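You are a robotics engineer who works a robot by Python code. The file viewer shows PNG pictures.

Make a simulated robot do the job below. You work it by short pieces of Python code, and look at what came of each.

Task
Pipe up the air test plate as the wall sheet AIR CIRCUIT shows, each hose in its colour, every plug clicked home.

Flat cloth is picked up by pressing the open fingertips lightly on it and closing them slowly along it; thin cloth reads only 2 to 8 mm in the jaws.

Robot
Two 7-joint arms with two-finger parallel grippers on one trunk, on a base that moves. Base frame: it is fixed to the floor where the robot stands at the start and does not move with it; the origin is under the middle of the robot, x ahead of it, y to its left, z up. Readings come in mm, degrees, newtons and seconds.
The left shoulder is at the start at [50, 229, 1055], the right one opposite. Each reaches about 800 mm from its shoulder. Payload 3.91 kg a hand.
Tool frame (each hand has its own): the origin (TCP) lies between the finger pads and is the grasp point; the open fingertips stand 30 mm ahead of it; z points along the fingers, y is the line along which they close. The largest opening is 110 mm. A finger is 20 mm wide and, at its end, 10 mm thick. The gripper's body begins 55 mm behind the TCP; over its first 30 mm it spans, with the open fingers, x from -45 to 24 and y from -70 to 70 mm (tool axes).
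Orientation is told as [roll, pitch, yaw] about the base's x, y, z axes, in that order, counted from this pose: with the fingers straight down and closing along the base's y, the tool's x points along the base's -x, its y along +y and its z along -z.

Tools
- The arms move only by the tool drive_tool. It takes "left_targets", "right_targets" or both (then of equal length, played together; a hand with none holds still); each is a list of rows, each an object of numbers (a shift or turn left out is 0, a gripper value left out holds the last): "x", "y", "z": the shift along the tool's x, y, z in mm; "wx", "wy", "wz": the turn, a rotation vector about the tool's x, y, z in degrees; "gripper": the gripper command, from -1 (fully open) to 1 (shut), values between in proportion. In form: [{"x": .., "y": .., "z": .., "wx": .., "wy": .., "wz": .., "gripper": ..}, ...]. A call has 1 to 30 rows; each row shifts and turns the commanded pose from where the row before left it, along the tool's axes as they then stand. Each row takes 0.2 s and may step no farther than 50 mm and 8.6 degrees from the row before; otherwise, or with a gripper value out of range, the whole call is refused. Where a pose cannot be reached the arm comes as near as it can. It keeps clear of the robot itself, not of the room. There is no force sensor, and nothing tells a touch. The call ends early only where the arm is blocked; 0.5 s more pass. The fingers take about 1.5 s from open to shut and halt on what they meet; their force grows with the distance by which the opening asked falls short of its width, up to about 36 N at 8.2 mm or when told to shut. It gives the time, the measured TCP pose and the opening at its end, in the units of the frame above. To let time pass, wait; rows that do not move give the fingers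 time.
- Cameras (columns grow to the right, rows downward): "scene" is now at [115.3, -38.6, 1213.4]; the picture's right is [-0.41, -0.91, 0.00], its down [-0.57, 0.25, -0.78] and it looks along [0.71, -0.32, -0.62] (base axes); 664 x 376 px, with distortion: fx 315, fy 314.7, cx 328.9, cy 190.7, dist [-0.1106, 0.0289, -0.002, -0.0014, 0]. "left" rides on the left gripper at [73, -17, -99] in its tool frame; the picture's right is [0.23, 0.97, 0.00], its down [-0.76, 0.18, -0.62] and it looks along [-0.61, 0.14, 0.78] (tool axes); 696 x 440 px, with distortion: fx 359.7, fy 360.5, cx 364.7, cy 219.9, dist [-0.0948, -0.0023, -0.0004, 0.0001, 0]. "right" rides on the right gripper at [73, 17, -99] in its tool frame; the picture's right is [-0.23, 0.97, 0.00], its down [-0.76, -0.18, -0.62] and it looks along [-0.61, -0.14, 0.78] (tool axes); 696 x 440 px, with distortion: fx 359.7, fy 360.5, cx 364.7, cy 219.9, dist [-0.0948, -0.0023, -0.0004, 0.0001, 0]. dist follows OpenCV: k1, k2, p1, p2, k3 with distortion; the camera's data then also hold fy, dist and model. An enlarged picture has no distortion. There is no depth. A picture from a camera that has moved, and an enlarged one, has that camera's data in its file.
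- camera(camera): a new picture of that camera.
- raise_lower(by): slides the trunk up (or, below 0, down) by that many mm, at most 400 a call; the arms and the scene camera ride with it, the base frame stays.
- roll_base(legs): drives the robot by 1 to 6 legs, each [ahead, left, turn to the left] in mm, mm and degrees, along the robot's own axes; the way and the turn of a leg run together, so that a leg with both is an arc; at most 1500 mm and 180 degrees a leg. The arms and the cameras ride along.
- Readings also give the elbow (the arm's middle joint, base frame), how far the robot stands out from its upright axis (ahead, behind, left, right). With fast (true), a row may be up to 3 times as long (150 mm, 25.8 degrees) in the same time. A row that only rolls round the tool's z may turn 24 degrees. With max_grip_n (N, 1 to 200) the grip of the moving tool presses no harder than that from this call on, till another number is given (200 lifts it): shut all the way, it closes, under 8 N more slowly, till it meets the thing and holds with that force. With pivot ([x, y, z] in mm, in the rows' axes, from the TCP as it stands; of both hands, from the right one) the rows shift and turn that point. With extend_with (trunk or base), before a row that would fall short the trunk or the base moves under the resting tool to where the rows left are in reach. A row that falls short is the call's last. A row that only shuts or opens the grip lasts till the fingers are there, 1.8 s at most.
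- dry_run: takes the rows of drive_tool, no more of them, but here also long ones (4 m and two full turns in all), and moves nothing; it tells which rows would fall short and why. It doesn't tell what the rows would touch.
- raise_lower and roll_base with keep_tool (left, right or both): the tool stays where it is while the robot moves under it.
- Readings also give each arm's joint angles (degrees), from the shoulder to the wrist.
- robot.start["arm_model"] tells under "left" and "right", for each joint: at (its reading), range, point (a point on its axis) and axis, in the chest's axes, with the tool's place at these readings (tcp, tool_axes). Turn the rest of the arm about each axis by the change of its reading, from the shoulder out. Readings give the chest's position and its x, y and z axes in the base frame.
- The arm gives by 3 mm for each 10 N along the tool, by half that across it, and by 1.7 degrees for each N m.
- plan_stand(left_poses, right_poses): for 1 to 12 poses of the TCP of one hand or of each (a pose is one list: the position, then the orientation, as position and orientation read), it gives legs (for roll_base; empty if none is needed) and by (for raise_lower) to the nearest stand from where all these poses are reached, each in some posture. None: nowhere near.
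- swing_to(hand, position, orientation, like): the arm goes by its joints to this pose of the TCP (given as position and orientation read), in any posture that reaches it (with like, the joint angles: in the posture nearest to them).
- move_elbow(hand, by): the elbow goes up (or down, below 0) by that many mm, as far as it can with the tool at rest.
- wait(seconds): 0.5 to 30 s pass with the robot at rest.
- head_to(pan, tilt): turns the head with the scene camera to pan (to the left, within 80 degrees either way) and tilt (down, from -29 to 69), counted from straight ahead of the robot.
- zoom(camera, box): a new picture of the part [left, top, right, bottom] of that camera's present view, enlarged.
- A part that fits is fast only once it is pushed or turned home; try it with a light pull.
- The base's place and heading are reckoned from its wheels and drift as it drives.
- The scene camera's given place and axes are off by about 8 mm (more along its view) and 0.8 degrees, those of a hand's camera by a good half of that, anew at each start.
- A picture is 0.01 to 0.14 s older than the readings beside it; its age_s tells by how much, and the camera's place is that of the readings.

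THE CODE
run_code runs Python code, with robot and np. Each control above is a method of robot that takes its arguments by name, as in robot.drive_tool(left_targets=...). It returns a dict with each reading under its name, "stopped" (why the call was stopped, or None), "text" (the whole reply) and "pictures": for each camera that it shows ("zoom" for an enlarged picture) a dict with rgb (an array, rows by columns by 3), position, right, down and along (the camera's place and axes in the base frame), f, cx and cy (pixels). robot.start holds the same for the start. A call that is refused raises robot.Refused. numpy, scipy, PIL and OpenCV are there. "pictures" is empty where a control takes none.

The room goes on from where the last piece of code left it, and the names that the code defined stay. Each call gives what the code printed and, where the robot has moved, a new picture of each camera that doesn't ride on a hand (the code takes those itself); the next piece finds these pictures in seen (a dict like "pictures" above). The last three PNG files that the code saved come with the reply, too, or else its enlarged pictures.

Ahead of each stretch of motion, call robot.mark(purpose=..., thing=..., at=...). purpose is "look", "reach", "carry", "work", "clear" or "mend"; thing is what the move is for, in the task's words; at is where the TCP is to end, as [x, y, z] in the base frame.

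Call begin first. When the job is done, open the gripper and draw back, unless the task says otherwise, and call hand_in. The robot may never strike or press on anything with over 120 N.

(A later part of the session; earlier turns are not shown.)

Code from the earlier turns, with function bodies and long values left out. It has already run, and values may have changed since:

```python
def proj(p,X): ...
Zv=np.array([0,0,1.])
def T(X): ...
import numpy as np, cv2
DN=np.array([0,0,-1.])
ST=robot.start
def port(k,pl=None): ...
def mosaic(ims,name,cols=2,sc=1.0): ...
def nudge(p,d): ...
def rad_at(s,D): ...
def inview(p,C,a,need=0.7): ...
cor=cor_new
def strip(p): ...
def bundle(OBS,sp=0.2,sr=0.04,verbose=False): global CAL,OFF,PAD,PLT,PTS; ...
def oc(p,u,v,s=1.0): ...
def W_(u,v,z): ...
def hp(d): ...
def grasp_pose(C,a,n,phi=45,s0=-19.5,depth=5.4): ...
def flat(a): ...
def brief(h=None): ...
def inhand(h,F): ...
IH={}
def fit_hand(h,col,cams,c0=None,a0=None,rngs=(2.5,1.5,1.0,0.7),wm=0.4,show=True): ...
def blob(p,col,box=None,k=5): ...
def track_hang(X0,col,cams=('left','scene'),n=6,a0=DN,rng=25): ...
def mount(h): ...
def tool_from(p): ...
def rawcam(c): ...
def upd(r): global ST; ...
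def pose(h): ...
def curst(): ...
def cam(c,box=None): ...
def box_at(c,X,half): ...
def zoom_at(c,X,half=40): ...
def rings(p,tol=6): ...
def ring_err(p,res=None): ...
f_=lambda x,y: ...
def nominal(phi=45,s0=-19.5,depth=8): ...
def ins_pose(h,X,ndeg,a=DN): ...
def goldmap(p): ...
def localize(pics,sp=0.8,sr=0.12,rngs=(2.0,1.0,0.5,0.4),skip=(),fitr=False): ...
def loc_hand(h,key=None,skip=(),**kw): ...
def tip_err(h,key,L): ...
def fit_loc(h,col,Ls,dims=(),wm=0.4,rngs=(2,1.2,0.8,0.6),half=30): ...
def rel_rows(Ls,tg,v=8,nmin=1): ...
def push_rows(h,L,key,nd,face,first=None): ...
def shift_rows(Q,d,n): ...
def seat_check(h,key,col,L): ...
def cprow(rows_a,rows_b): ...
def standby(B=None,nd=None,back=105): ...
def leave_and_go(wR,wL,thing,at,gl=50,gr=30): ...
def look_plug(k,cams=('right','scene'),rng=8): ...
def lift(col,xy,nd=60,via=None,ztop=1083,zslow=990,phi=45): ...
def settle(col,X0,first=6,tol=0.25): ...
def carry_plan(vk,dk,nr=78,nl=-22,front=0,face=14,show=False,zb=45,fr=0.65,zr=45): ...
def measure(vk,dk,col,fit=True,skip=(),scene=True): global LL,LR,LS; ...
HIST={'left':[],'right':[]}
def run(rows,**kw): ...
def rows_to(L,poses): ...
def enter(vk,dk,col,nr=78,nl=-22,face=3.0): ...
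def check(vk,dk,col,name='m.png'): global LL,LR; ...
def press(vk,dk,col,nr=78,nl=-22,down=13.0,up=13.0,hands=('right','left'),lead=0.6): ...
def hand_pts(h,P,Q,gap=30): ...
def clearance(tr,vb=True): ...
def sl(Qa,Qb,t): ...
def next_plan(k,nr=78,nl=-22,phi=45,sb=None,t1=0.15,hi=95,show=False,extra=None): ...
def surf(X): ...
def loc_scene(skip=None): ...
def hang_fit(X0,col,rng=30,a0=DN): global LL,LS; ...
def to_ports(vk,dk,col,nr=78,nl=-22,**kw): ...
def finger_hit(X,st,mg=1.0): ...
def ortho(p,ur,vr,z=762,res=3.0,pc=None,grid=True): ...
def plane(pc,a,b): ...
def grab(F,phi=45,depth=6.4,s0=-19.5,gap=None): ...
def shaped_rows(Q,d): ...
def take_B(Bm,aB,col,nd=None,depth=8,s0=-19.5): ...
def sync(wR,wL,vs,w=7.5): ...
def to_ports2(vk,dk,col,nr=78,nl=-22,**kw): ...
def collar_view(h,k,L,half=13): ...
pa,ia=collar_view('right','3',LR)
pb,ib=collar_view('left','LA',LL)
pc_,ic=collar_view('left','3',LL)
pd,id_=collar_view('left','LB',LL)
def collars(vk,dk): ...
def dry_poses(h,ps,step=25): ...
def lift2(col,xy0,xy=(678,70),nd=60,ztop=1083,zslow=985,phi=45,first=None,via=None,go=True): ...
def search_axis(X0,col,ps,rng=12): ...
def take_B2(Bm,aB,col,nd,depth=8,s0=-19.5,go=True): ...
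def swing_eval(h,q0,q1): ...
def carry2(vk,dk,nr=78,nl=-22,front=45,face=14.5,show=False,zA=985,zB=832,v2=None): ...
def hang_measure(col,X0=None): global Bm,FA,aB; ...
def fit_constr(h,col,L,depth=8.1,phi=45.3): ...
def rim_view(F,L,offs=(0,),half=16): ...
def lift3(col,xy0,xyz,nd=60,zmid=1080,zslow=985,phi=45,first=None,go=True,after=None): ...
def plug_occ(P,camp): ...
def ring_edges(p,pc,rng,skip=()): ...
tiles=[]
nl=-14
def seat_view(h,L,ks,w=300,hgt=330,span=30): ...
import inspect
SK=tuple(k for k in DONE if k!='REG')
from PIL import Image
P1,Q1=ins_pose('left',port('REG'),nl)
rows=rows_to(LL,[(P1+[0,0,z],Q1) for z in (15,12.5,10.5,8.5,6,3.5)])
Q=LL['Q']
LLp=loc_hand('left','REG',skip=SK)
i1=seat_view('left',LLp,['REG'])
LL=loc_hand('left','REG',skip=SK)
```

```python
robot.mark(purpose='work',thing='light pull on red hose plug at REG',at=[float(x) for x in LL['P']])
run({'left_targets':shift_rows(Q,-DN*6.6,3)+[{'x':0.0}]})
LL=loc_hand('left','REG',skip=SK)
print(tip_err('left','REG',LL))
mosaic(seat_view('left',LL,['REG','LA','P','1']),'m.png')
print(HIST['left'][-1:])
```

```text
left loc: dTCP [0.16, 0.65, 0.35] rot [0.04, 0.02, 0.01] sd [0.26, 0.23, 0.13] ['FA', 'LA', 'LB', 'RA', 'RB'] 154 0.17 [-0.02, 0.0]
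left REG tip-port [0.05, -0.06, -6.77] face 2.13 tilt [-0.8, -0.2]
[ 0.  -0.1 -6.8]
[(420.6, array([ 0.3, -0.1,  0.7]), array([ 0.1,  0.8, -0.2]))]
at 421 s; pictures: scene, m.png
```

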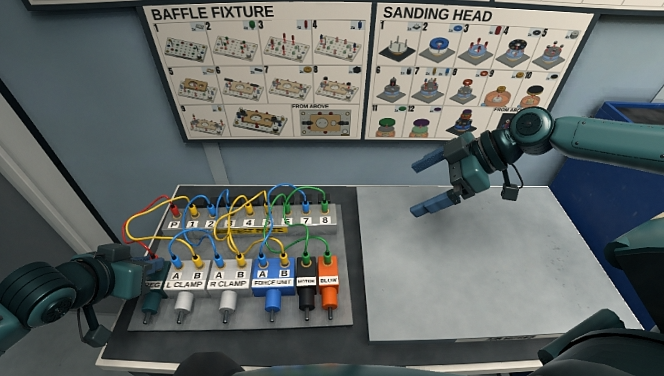

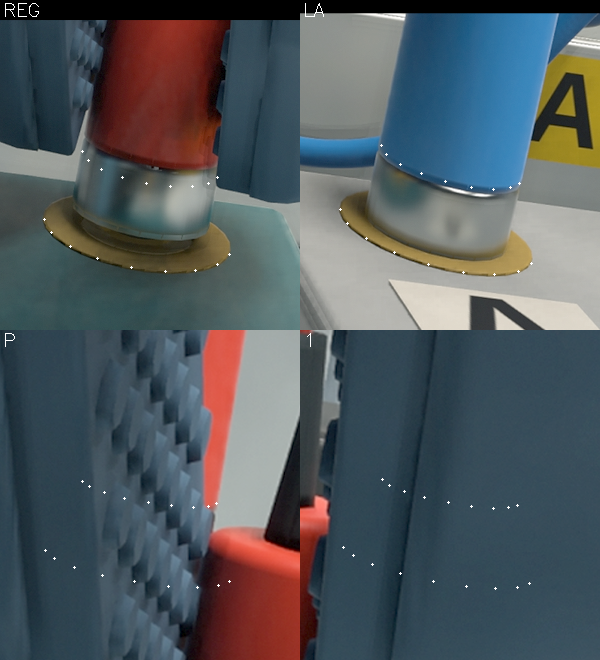

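```python
import io,contextlib
PROF=[]
cmdf=6.1  # commanded face height (hand based)
def meas(tag=''):
    global LL
    with contextlib.redirect_stdout(io.StringIO()):
        LL=loc_hand('left','REG',skip=SK); e=tip_err('left','REG',LL)
    face=e[2]+8.9
    A=LL['Q']@IH['left'][1]
    tl=np.degrees(np.arcsin(A@hp(nl)))
    PROF.append((ST['t'],cmdf,face,tl))
    print(tag,'cmd %.2f face %.2f lag %.2f tilt %.2f lat'%(cmdf,face,cmdf-face,tl),np.round(e[:2],2),'gap',ST['left_finger_gap'])
    return face
def step(dz,n=1):
    global cmdf
    run({'left_targets':shift_rows(Q,-DN*dz,n)}); cmdf+=dz
    return meas()
meas('now')
robot.mark(purpose='mend',thing='lift red hose plug clear of REG',at=[float(x) for x in LL['P']+[0,0,12]])
f1=step(2.0)
mosaic(seat_view('left',LL,['REG']),'m.png')
```

```text
now cmd 6.10 face 2.12 lag 3.98 tilt -0.77 lat [ 0.1 -0.1] gap 12.6
 cmd 8.10 face 8.19 lag -0.09 tilt 0.24 lat [ 0.7 -0.6] gap 12.6
at 422 s; pictures: scene, m.png
```

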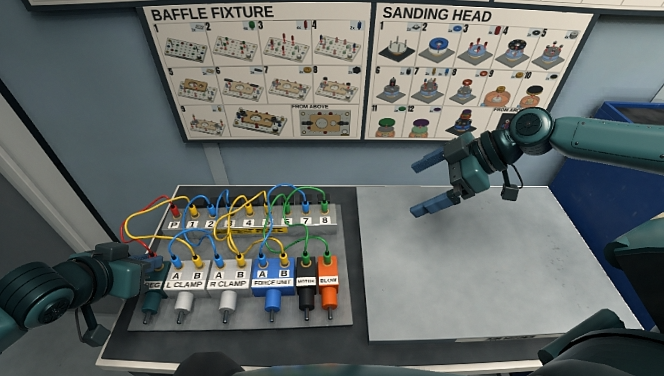

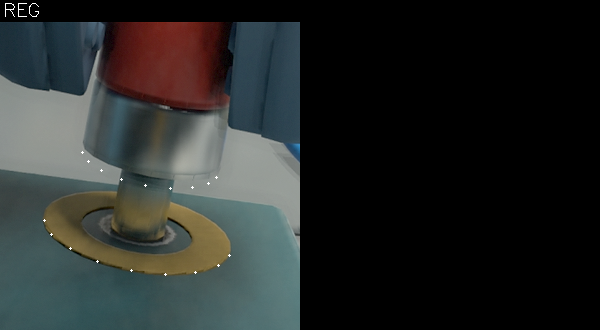

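```python
step(8.0,2)
robot.mark(purpose='mend',thing='red hose plug into REG',at=[float(x) for x in P1])
f0=PROF[-1][2]
rows=rows_to(LL,[(P1+[0,0,z],Q1) for z in (13,10.5,8.5,6.5,4.5)])
run({'left_targets':rows}); cmdf=4.5; Q=Q1
meas('entered')
robot.mark(purpose='work',thing='press red hose plug home at REG',at=[float(x) for x in P1])
for dz in (-3,-2,-2):
    f=step(dz)
    if f<1.2: break
mosaic(seat_view('left',LL,['REG']),'m.png')
```

```text
cmd 16.10 face 14.02 lag 2.08 tilt -0.14 lat [-0.7 -0.9] gap 12.6
entered cmd 4.50 face 7.00 lag -2.50 tilt -0.09 lat [ 0.7 -0.5] gap 12.6
 cmd 1.50 face 6.15 lag -4.65 tilt 0.18 lat [ 0.9 -0.7] gap 12.6
 cmd -0.50 face 5.53 lag -6.03 tilt 0.44 lat [ 0.8 -0.6] gap 12.6
 cmd -2.50 face 4.62 lag -7.12 tilt 0.44 lat [ 0.8 -0.6] gap 12.6
at 426 s; pictures: scene, m.png
```

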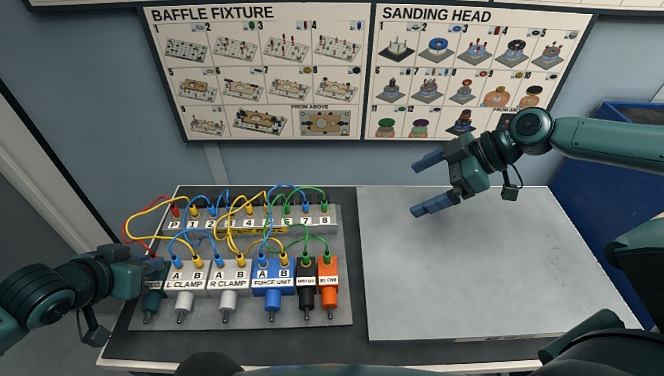

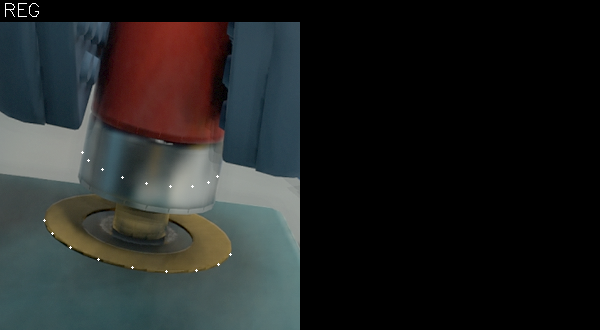

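```python
for dz in (-1.3,-1.3,-1.3,-1.3,-1.3):
    f=step(dz)
    if f<1.0: break
mosaic(seat_view('left',LL,['REG']),'m.png')
```

```text
cmd -3.80 face 4.53 lag -8.33 tilt 0.62 lat [ 0.8 -0.6] gap 12.6
 cmd -5.10 face 1.86 lag -6.96 tilt 0.40 lat [ 0.4 -0.3] gap 12.6
 cmd -6.40 face 1.08 lag -7.48 tilt 0.39 lat [ 0.4 -0.3] gap 12.6
 cmd -7.70 face 0.71 lag -8.41 tilt 0.42 lat [ 0.6 -0.4] gap 12.6
at 428 s; pictures: scene, m.png
```

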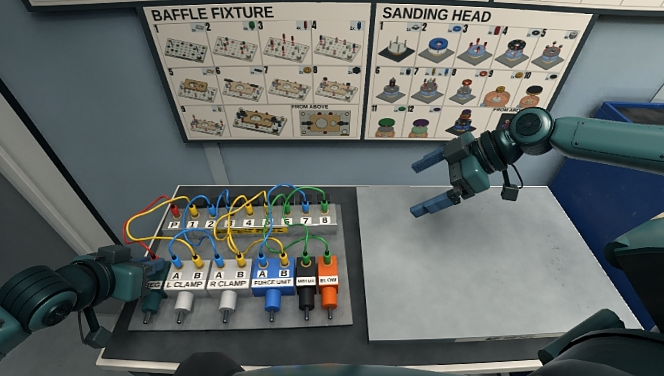

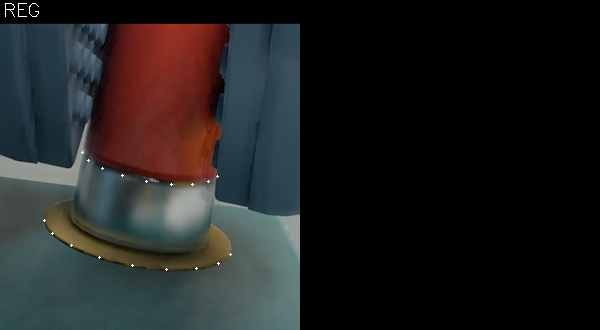

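```python
step(-4.0,2)
step(-4.0,2)
i1=seat_view('left',LL,['REG'])
robot.mark(purpose='work',thing='light pull on red hose plug at REG',at=[float(x) for x in P1])
fz=step(15.7,3)
i2=seat_view('left',LL,['REG'])
for dz in (2.5,1.3,1.3):
    f=step(dz)
    if f>fz+0.6: break
mosaic(i1+i2+seat_view('left',LL,['REG']),'m.png',3)
```

```text
cmd -11.70 face 0.67 lag -12.37 tilt 0.92 lat [ 0.6 -0.4] gap 12.6
 cmd -15.70 face 0.58 lag -16.28 tilt 1.39 lat [ 0.7 -0.4] gap 12.6
 cmd 0.00 face 0.63 lag -0.63 tilt -0.05 lat [ 0.6 -0.4] gap 12.6
 cmd 2.50 face 0.67 lag 1.83 tilt -0.39 lat [ 0.6 -0.4] gap 12.6
 cmd 3.80 face 0.91 lag 2.89 tilt -0.67 lat [ 0.2 -0. ] gap 12.6
 cmd 5.10 face 0.88 lag 4.22 tilt -0.72 lat [ 0.4 -0.2] gap 12.6
at 431 s; pictures: scene, m.png
```

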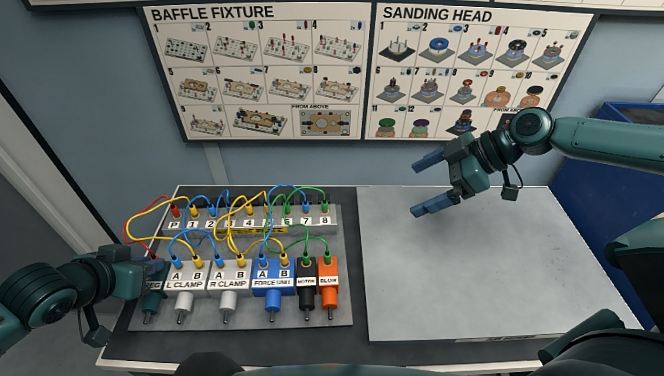

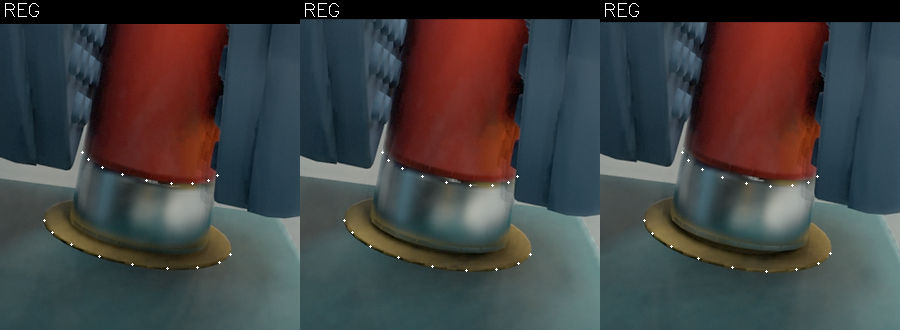

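```python
ims=[]
for dz in (1.3,1.3,1.3):
    f=step(dz)
    ims+=seat_view('left',LL,['REG'])
    if f>fz+0.75: break
mosaic(ims,'m.png',3)
```

```text
cmd 6.40 face 0.89 lag 5.51 tilt -0.82 lat [ 0.3 -0.1] gap 12.6
 cmd 7.70 face 1.32 lag 6.38 tilt -0.57 lat [ 0.5 -0.3] gap 12.6
 cmd 9.00 face 3.46 lag 5.54 tilt -0.48 lat [ 0.7 -0.4] gap 12.6
at 432 s; pictures: scene, m.png
```

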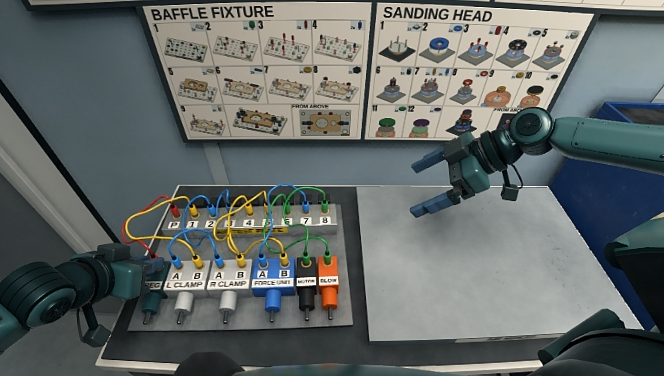

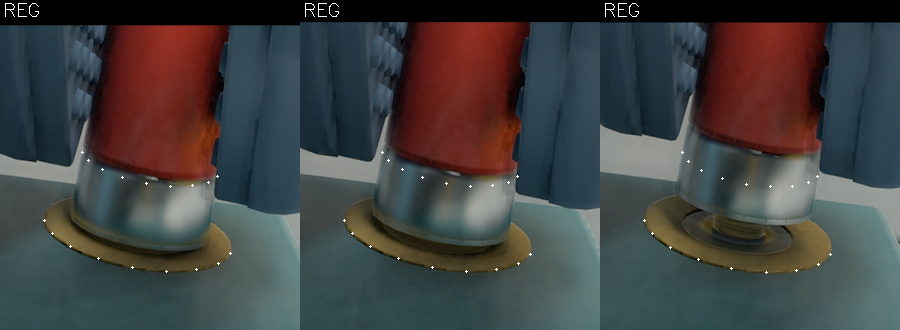

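```python
ims=seat_view('left',LL,['REG','LA','LB','RA'],w=600,hgt=560,span=24)
mosaic(ims,'m.png',2)
for k in ('REG','LA','LB','RA','RB','FA','FB','MOTOR','BLOW','P','1','2','3','4','5','6','7','8'):
    print(k,np.round(T(port(k)),2))
pc=nudge(cor(cam('left')),LL['x'])
for k in ('REG','LA','LB','RA'):
    d=pc['position']-port(k);print(k,np.linalg.norm(d),np.degrees(np.arcsin(d[2]/np.linalg.norm(d))))
```

```text
REG [683.  536.6 781.8]
LA [683.  496.6 781.8]
LB [683.  456.7 781.8]
RA [683.  416.7 781.8]
RB [683.  376.8 781.8]
FA [683.  336.8 781.8]
FB [683.  296.8 781.8]
MOTOR [683.  256.9 781.8]
BLOW [683.  216.9 781.8]
P [812.  536.6 782.1]
1 [812.  496.6 782.1]
2 [812.  456.7 782.1]
3 [812.  416.7 782.1]
4 [812.  376.7 782.1]
5 [812.  336.8 782.1]
6 [812.  296.8 782.1]
7 [812.  256.9 782.1]
8 [812.  216.9 782.1]
REG 155.6953040627923 21.38773324459839
LA 166.0552473734078 19.994244712411763
LB 184.6674577737545 17.90645580949837
RA 209.3423083094732 15.73708848593667
at 432 s; pictures: m.png
```

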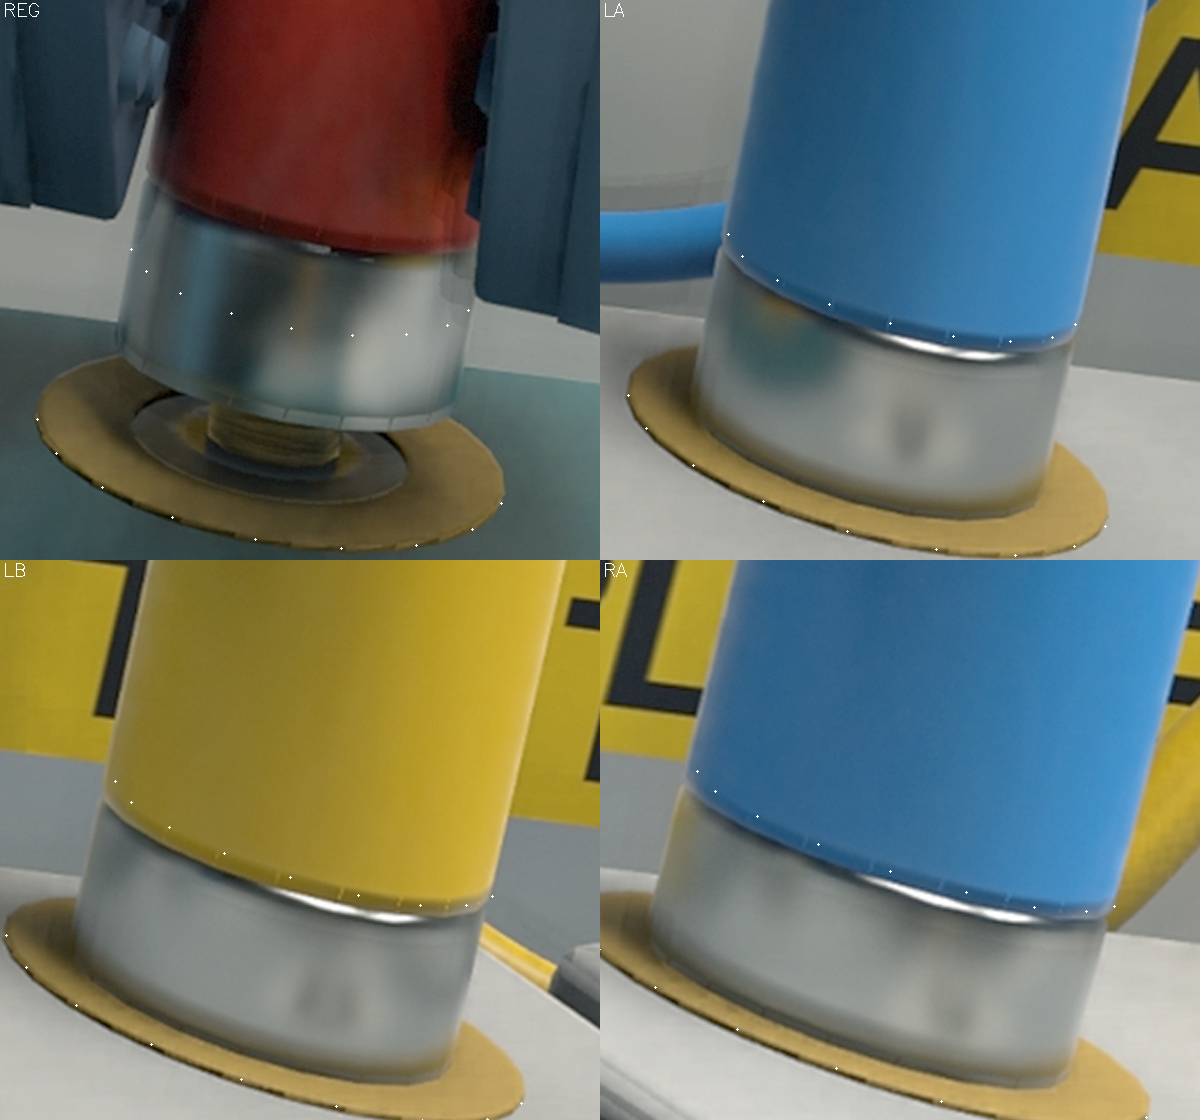

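```python
print(type(LLp['pics']), len(LLp['pics']))
pics=LLp['pics']
pl=list(pics.values()) if isinstance(pics,dict) else pics
for p in pl:
    p_=p if isinstance(p,dict) else p[0]
    print(p_['f'],p_['rgb'].shape,proj(nudge(cor(p_),LLp['x']),port('REG')))
def tile(p,L,k,w=600,hgt=560,span=24):
    X=port(k);pc=nudge(cor(p),L['x']);ppm=pc['f']/((X-pc['position'])@pc['along']);u=proj(pc,X+[0,0,7])[0];s=w/(span*ppm);M=np.array([[s,0,w/2-s*u[0]],[0,s,hgt/2-s*u[1]]])
    im=cv2.warpAffine(p['rgb'],M,(w,hgt),flags=cv2.INTER_CUBIC);im=(255*(im/255.)**0.65).astype(np.uint8)
    e1=flat(pc['position']-X);e2=np.cross(Zv,e1);th=np.radians(np.linspace(-80,80,9));arc=np.outer(np.cos(th),e1)+np.outer(np.sin(th),e2)
    for r_,z_ in((9.45,0),(6.85,7.4)):
        for q in proj(pc,X+arc*r_+[0,0,z_]): cv2.circle(im,tuple(np.round(M[:,:2]@q+M[:,2]).astype(int).tolist()),1,(255,255,255),-1)
    return np.ascontiguousarray(im[::-1,::-1])
out=[]
for p in pl:
    p_=p if isinstance(p,dict) else p[0]
    u=proj(nudge(cor(p_),LLp['x']),port('REG'))[0]
    if 0<u[0]<696 and 0<u[1]<440: out.append(tile(p_,LLp,'REG'))
for t in (i1[0],i2[0]):
    out.append(cv2.resize(t[53:277,30:270],(600,560),interpolation=cv2.INTER_CUBIC))
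mosaic(out[:1]+out[-2:],'m.png',2)
```

```text
<class 'list'> 4
595.0 (441, 696, 3) [[794.  348.6]]
775.1 (441, 696, 3) [[375.8 325.6]]
670.0 (441, 696, 3) [[-66.7 341.2]]
1071.2 (441, 696, 3) [[354.5 175.1]]
at 432 s; pictures: m.png
```

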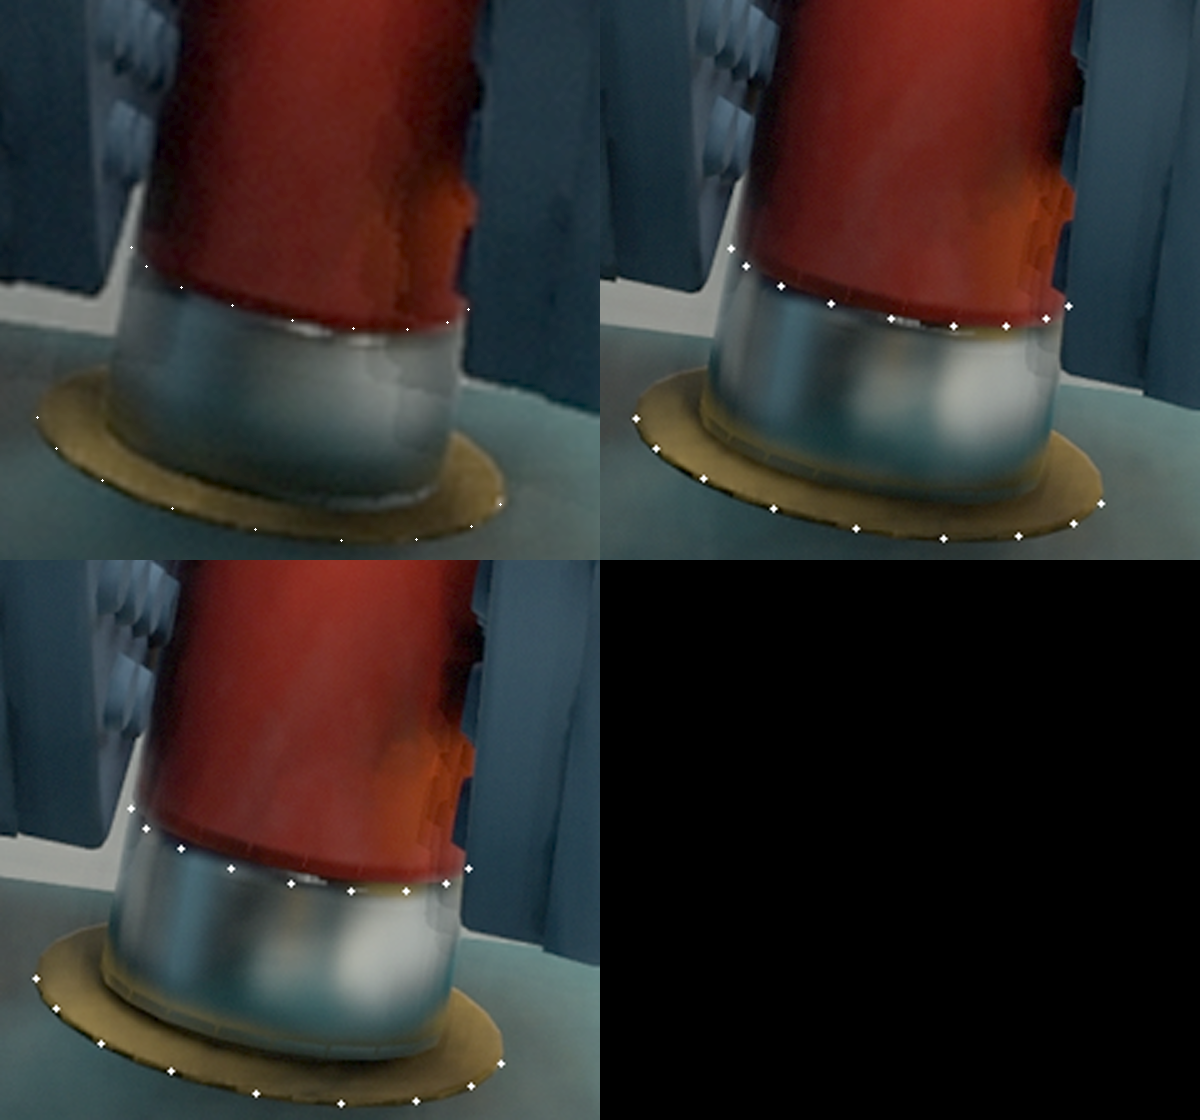

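```python
found=[]
def scan(name,o,d=0):
    if d>3: return
    if isinstance(o,dict):
        if 'pics' in o and 'x' in o: found.append((name,o)); return
        for k,v in list(o.items())[:60]:
            if isinstance(v,(dict,list,tuple)): scan(name+'['+repr(k)+']',v,d+1)
    elif isinstance(o,(list,tuple)):
        for i,v in enumerate(o[:60]):
            if isinstance(v,(dict,list,tuple)): scan(name+'[%d]'%i,v,d+1)
for n,v in list(globals().items()):
    if n.startswith('_') or n in('found',): continue
    if isinstance(v,(dict,list,tuple)): scan(n,v)
for n,o in found: print(n,np.round(T(o['P'])) if 'P' in o else None,len(o['pics']))
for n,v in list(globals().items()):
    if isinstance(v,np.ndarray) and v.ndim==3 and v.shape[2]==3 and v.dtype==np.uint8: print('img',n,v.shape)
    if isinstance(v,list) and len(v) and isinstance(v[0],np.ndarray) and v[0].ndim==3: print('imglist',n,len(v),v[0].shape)
import os;print(sorted(os.listdir('.')))
```

```text
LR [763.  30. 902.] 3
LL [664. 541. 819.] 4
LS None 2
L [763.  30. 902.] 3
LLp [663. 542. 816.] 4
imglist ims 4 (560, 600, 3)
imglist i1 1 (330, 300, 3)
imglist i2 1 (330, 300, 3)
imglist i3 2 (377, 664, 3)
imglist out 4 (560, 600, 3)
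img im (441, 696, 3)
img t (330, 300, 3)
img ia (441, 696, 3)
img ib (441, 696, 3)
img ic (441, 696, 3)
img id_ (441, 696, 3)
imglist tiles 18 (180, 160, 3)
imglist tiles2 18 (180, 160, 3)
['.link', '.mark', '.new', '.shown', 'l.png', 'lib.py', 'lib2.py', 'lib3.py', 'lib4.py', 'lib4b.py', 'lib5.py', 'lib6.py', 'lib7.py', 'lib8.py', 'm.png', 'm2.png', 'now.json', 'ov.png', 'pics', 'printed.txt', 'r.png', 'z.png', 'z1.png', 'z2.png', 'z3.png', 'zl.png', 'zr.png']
at 432 s; pictures: none, as the robot has not moved
```

```python
mosaic([ia,ib,ic,id_],'m.png',2)
mosaic([cv2.resize(t,(240,270),interpolation=cv2.INTER_CUBIC) for t in tiles],'z1.png',9)
import time
for f in ('m2.png','z.png','z2.png','z3.png','zl.png','zr.png','r.png'): print(f,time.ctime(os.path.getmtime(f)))
```

```text
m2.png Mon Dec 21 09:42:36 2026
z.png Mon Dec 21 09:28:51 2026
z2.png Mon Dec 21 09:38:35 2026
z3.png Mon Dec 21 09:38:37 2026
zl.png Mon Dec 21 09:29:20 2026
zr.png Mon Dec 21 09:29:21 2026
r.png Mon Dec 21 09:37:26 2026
at 432 s; pictures: m.png
```

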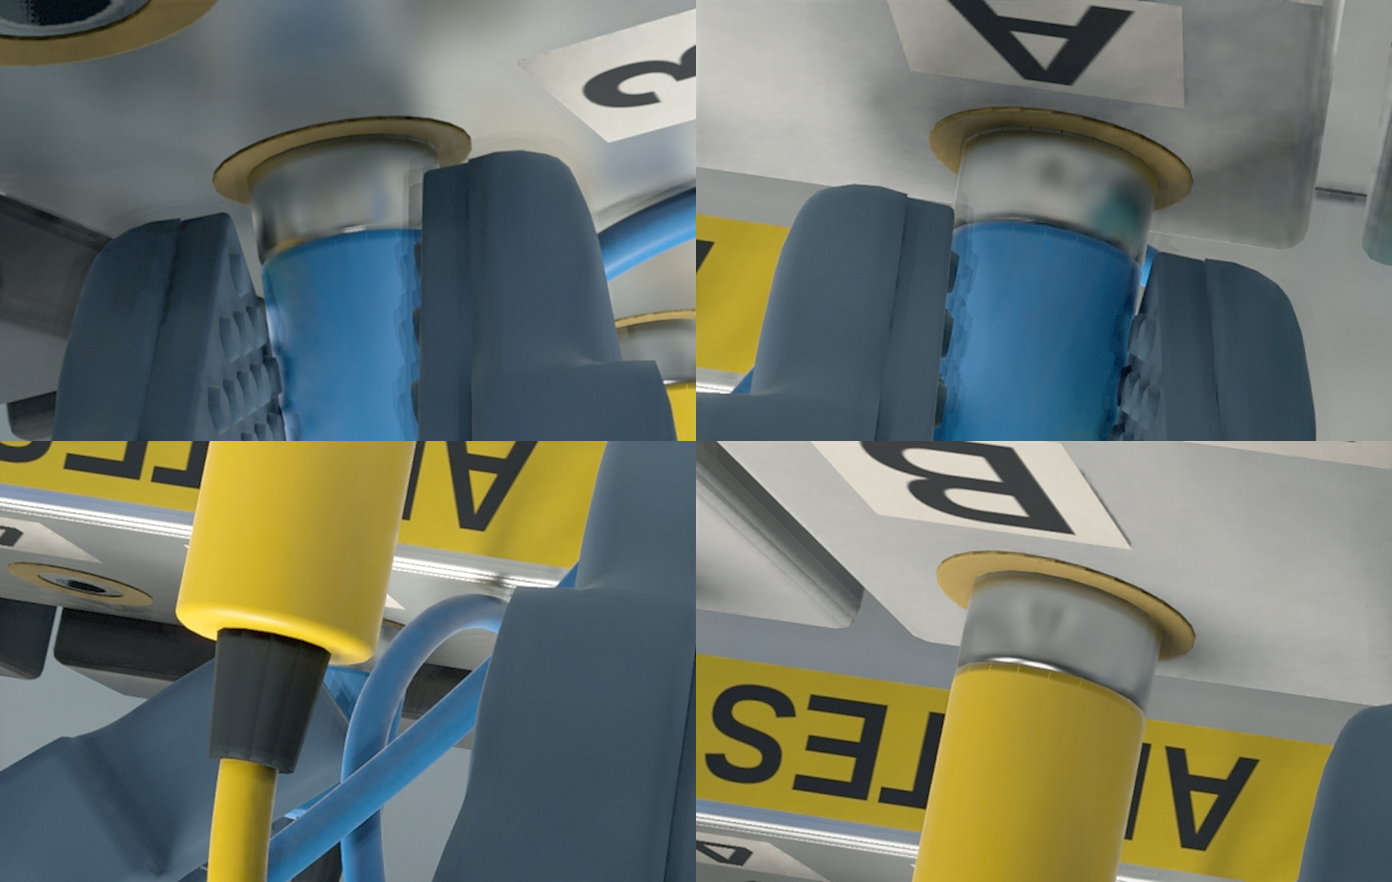

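```python
fs=sorted(os.listdir('pics'),key=lambda f:os.path.getmtime('pics/'+f));print(len(fs));print(fs[:10],fs[-60:])
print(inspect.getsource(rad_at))
```

```text
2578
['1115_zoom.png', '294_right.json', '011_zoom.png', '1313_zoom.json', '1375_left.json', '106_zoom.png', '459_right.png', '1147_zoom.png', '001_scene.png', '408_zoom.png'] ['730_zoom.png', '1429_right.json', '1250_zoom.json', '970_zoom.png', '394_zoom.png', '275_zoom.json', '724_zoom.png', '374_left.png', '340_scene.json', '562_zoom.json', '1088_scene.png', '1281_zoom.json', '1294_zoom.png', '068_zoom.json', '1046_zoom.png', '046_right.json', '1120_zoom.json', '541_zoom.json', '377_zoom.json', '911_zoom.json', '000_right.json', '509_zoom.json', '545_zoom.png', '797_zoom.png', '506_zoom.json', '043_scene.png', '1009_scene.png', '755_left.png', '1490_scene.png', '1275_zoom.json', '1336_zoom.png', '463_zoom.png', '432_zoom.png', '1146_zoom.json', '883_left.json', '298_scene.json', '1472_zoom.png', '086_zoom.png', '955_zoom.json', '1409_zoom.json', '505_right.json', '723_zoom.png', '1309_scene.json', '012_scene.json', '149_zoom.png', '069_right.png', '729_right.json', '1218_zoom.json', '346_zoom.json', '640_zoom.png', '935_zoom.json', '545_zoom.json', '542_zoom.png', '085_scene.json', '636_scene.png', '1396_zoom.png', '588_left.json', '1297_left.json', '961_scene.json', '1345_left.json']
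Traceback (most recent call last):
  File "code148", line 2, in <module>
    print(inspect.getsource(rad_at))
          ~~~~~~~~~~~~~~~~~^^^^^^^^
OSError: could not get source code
at 432 s; pictures: none, as the robot has not moved
```

```python
import json
idx=sorted(int(f.split('_')[0]) for f in os.listdir('pics') if f.endswith('zoom.json'))
META={}
for i in idx:
    j=json.load(open('pics/%03d_zoom.json'%i))
    for k in ('position','right','down','along'): j[k]=np.array(j[k],float)
    META[i]=j
def pj(j,X):
    d=X-j['position'];z=d@j['along'];return np.array([j['cx']+j['f']*(d@j['right'])/z,j['cy']+j['f']*(d@j['down'])/z]),j['f']/z
def cands(k,minppm=5,lo=0):
    o=[]
    for i,j in META.items():
        if i<lo: continue
        u,ppm=pj(j,port(k)+[0,0,3])
        if ppm>minppm and 30<u[0]<666 and 30<u[1]<410: o.append((i,round(ppm,1)))
    return o
print('P',cands('P',5,1200));print('REG',cands('REG',5,1200))
```

```text
P [(1202, np.float64(5.7)), (1204, np.float64(5.8)), (1239, np.float64(5.7)), (1253, np.float64(7.1)), (1337, np.float64(7.8))]
REG [(1220, np.float64(8.1)), (1237, np.float64(8.1)), (1247, np.float64(7.3)), (1248, np.float64(12.1)), (1264, np.float64(5.3)), (1266, np.float64(7.3)), (1271, np.float64(5.3)), (1273, np.float64(7.3)), (1274, np.float64(14.5)), (1282, np.float64(5.3)), (1284, np.float64(7.2)), (1285, np.float64(14.5)), (1292, np.float64(5.2)), (1294, np.float64(7.2)), (1295, np.float64(14.1)), (1299, np.float64(10.0)), (1304, np.float64(5.2)), (1306, np.float64(7.2)), (1307, np.float64(14.3)), (1314, np.float64(5.3)), (1316, np.float64(7.3)), (1317, np.float64(14.4)), (1322, np.float64(5.2)), (1324, np.float64(7.3)), (1325, np.float64(14.3)), (1332, np.float64(5.2)), (1334, np.float64(7.3)), (1335, np.float64(14.4)), (1341, np.float64(5.2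)), (1343, np.float64(7.3)), (1348, np.float64(5.3)), (1350, np.float64(7.2)), (1351, np.float64(14.4)), (1357, np.float64(5.2)), (1359, np.float64(7.2)), (1364, np.float64(5.2)), (1366, np.float64(7.2)), (1371, np.float64(5.3)), (1373, np.float64(7.2)), (1378, np.float64(5.2)), (1380, np.float64(7.2)), (1385, np.float64(5.2)), (1387, np.float64(7.2)), (1388, np.float64(14.4)), (1394, np.float64(5.3)), (1396, np.float64(7.3)), (1401, np.float64(5.2)), (1403, np.float64(7.3)), (1408, np.float64(5.2)), (1410, np.float64(7.3)), (1415, np.float64(5.3)), (1417, np.float64(7.3)), (1418, np.float64(14.5)), (1424, np.float64(5.3)), (1426, np.float64(7.3)), (1431, np.float64(5.2)), (1433, np.float64(7.3)), (1434, np.float64(14.4)), (1439, np.float64(5.3)), (1441, np.float64(7.3)), (1442, np.float64(14.5)), (1447, np.float64(5.3)), (1449, np.float64(7.3)), (1454, np.float64(5.3)), (1456, np.float64(7.3)), (1461, np.float64(5.3)), (1463, np.float64(7.3)), (1464, np.float64(14.5)), (1470, np.float64(5.3)), (1472, np.float64(7.3)), (1473, np.float64(14.5)), (1478, np.float64(5.3)), (1480, np.float64(7.3)), (1481, np.float64(14.5)), (1486, np.float64(5.2)), (1488, np.float64(7.3)), (1489, np.float64(14.4)), (1491, np.float64(14.4))]
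at 432 s; pictures: none, as the robot has not moved
```

```python
def ld(i): return np.array(Image.open('pics/%03d_zoom.png'%i).convert('RGB'))
def tl(i,k,w=460,hg=420,span=30,flip=True):
    u,ppm=pj(META[i],port(k)+[0,0,4]);s=w/(span*ppm);M=np.array([[s,0,w/2-s*u[0]],[0,s,hg/2-s*u[1]]])
    im=cv2.warpAffine(ld(i),M,(w,hg),flags=cv2.INTER_CUBIC);im=(255*(im/255.)**0.65).astype(np.uint8)
    if META[i]['down'][2]>0: im=np.ascontiguousarray(im[::-1,::-1])
    cv2.putText(im,'%s %d'%(k,i),(3,16),0,.6,(255,255,255),1);return im
print('P',cands('P',4,1000))
print('REG',cands('REG',4,1000)[:14])
mosaic([tl(i,'P') for i in (1202,1204,1239,1253)]+[tl(i,'REG') for i in (1220,1237,1248,1274,1285)],'m.png',3)
```

```text
P [(1202, np.float64(5.7)), (1204, np.float64(5.8)), (1239, np.float64(5.7)), (1247, np.float64(4.2)), (1253, np.float64(7.1)), (1337, np.float64(7.8))]
REG [(1220, np.float64(8.1)), (1237, np.float64(8.1)), (1245, np.float64(4.4)), (1247, np.float64(7.3)), (1248, np.float64(12.1)), (1264, np.float64(5.3)), (1266, np.float64(7.3)), (1271, np.float64(5.3)), (1273, np.float64(7.3)), (1274, np.float64(14.5)), (1282, np.float64(5.3)), (1284, np.float64(7.2)), (1285, np.float64(14.5)), (1292, np.float64(5.2))]
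at 432 s; pictures: m.png
```

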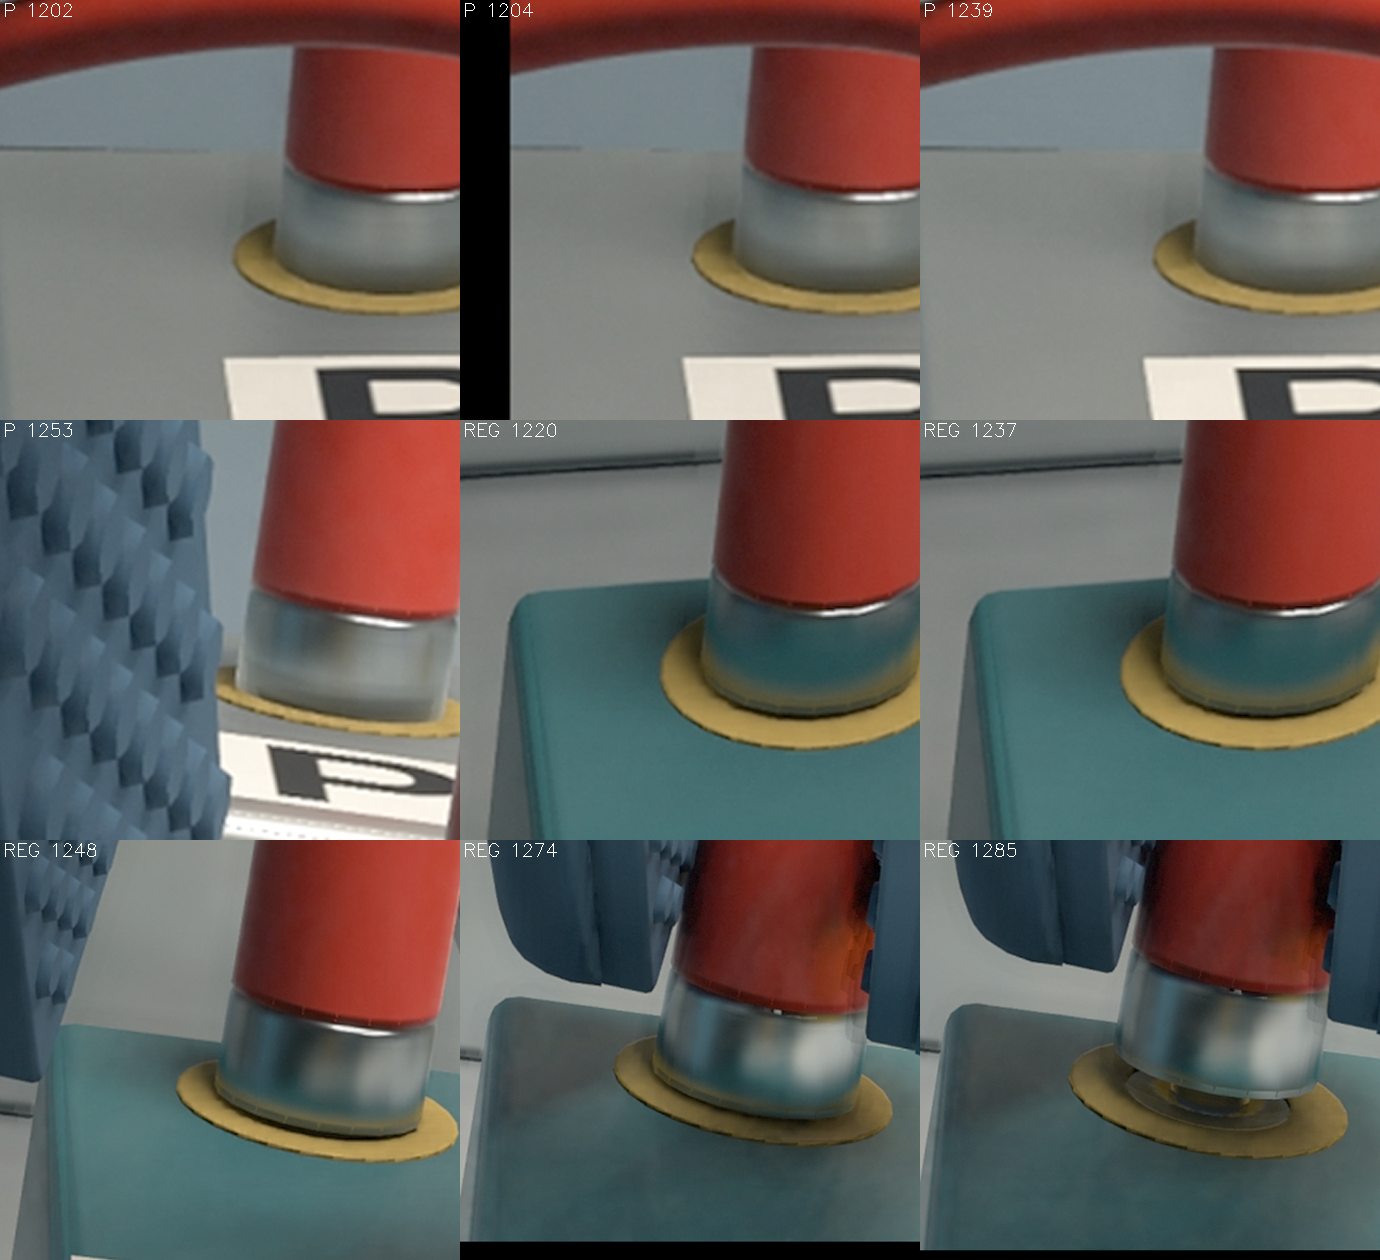

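```python
def tl2(i,w=690,hg=420):
    im=ld(i);im=(255*(im/255.)**0.6).astype(np.uint8);im=np.ascontiguousarray(im[::-1,::-1])
    M=np.array([[2.1,0,w/2-2.1*348],[0,2.1,hg/2-2.1*255]]);im=cv2.warpAffine(im,M,(w,hg),flags=cv2.INTER_CUBIC)
    cv2.putText(im,'%d'%i,(3,16),0,.6,(255,255,255),1);return im
mosaic([tl2(i) for i in (1317,1325,1418,1434,1442,1464)],'m.png',2)
```

```text
at 432 s; pictures: m.png
```

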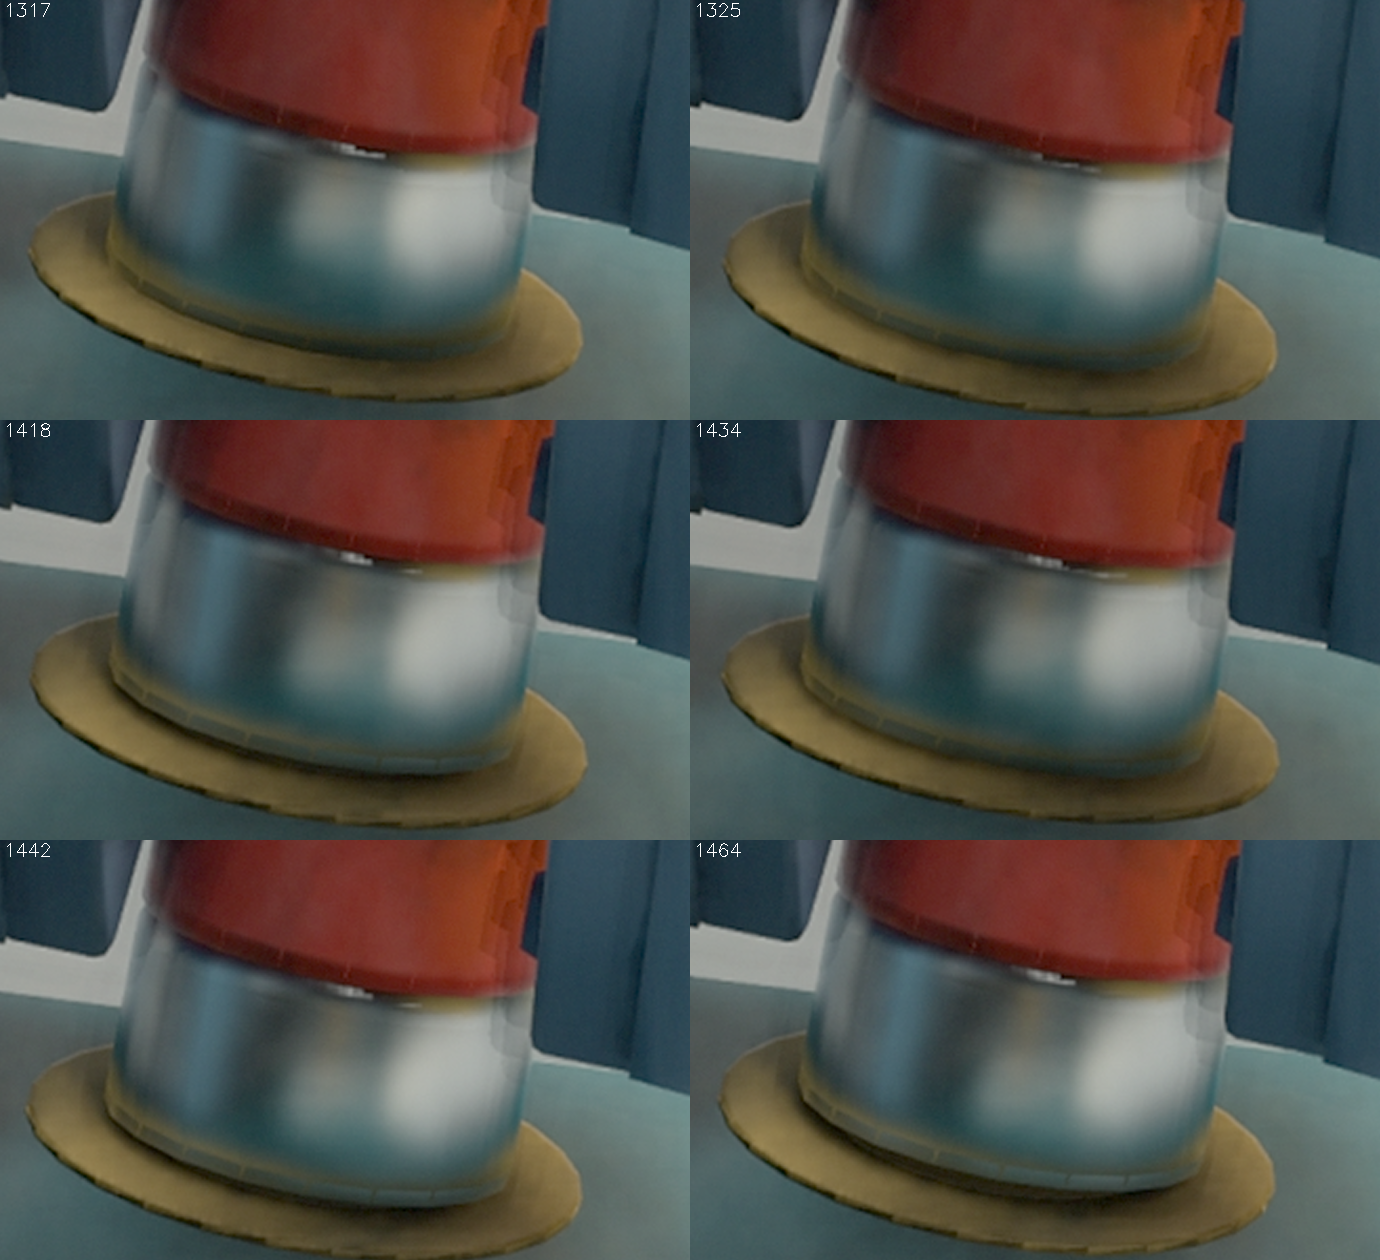

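```python
for k in ('LB','RA','LA','FB','RB','BLOW','FA','MOTOR','1','2','3','4','5','6','7','8','P'):
    print(k,[(i,float(p)) for i,p in cands(k,9,0) if i<1260])
```

```text
LB [(551, 13.6), (1250, 10.7)]
RA [(1250, 10.5), (1251, 9.6)]
LA [(549, 14.4), (1249, 11.6)]
FB [(661, 14.4)]
RB [(804, 14.4), (1251, 9.4)]
BLOW [(955, 14.4)]
FA [(1064, 14.4)]
MOTOR [(1179, 14.5)]
1 [(196, 9.5), (213, 9.6), (225, 9.8), (241, 9.8), (253, 9.8), (265, 9.8)]
2 [(211, 10.1), (223, 10.5), (239, 10.5), (251, 10.4), (263, 10.6), (314, 9.6), (335, 9.7), (347, 9.7), (548, 11.5)]
3 [(333, 10.4), (345, 10.4), (410, 9.6), (435, 9.7), (447, 9.8), (548, 14.4), (660, 11.3), (803, 9.4)]
4 [(433, 10.1), (445, 10.4), (509, 9.6), (530, 9.7), (542, 9.8), (660, 14.3), (803, 11.4)]
5 [(507, 10.0), (528, 10.4), (540, 10.5), (622, 9.7), (643, 9.9), (655, 9.9), (803, 14.4), (954, 11.4), (1063, 9.5)]
6 [(653, 11.0), (765, 9.7), (786, 9.9), (798, 9.9), (954, 14.4), (1063, 11.4), (1178, 9.5)]
7 [(784, 10.9), (796, 11.1), (914, 9.7), (937, 9.9), (949, 10.0), (1063, 14.4), (1178, 11.4)]
8 [(935, 10.9), (947, 11.1), (1025, 9.7), (1046, 9.8), (1058, 9.9), (1178, 14.3)]
P []
at 432 s; pictures: none, as the robot has not moved
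```

```python
def tl3(i,k,w=460,hg=330):
    im=ld(i);im=(255*(im/255.)**0.6).astype(np.uint8);im=np.ascontiguousarray(im[::-1,::-1])
    M=np.array([[1.3,0,w/2-1.3*348],[0,1.3,hg/2-1.3*240]]);im=cv2.warpAffine(im,M,(w,hg),flags=cv2.INTER_CUBIC)
    cv2.putText(im,'%s %d'%(k,i),(3,16),0,.6,(255,255,255),1);return im
mosaic([tl3(i,k) for i,k in ((549,'LA'),(661,'FB'),(804,'RB'),(955,'BLOW'),(1064,'FA'),(1179,'MOTOR'),(660,'4'),(803,'5'),(954,'6'),(1063,'7'),(1178,'8'),(1464,'REG'))],'m.png',3)
```

```text
at 432 s; pictures: m.png
```

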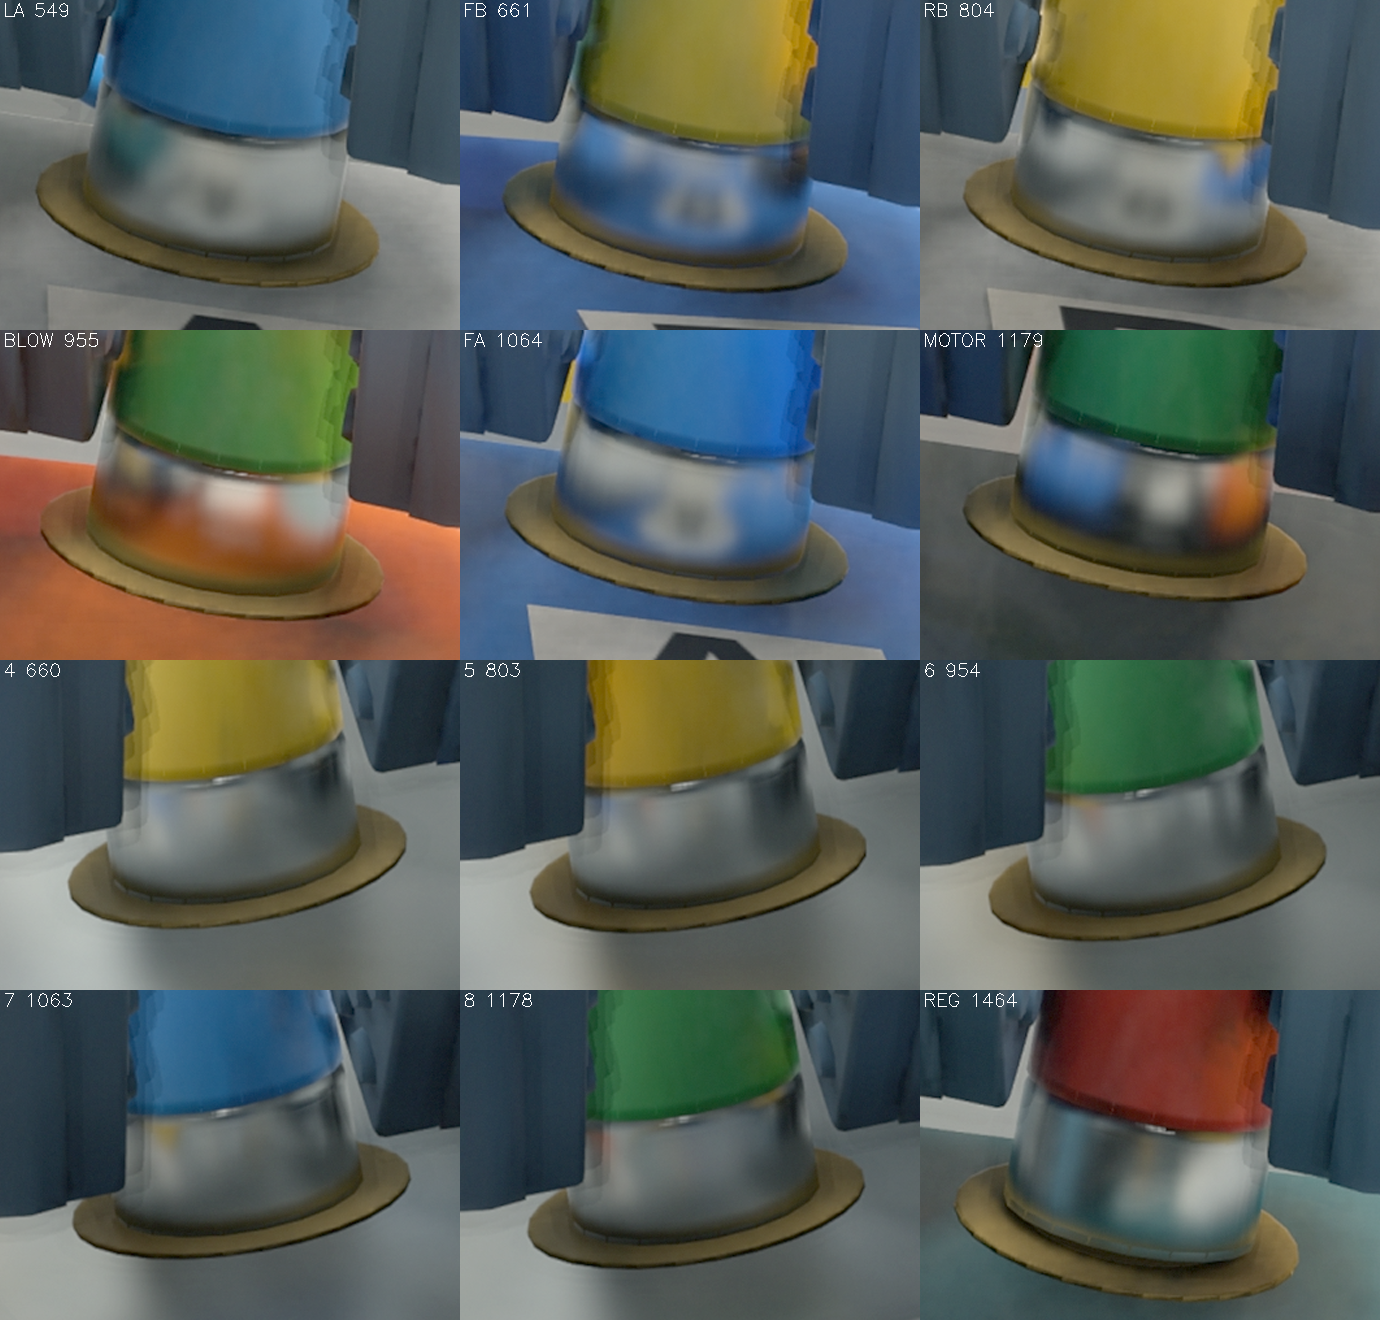

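```python
robot.mark(purpose='mend',thing='lift red hose plug well clear of REG',at=[float(x) for x in P1+[0,0,45]])
rows=shift_rows(Q,-DN*5,1)+shift_rows(Q,-DN*26,2)+shift_rows(Q,-DN*5,1)
run({'left_targets':rows}); cmdf+=36
meas('lifted')
p=zoom_at('left',port('REG')-LL['x'][:3],16)
a=(255*(p['rgb']/255.)**0.7).astype(np.uint8)[::-1,::-1]
Xf=LL['P']+LL['Q']@IH['left'][0]
p2=zoom_at('left',Xf-LL['x'][:3],18)
b=(255*(p2['rgb']/255.)**0.7).astype(np.uint8)[::-1,::-1]
c_=cam('left')['rgb'][::-1,::-1]
mosaic([np.ascontiguousarray(x[:440]) for x in (a,b,c_)],'m.png',2)
```

```text
lifted cmd 45.00 face 45.63 lag -0.63 tilt -0.02 lat [0.1 0.5] gap 12.6
at 434 s; pictures: scene, m.png
```

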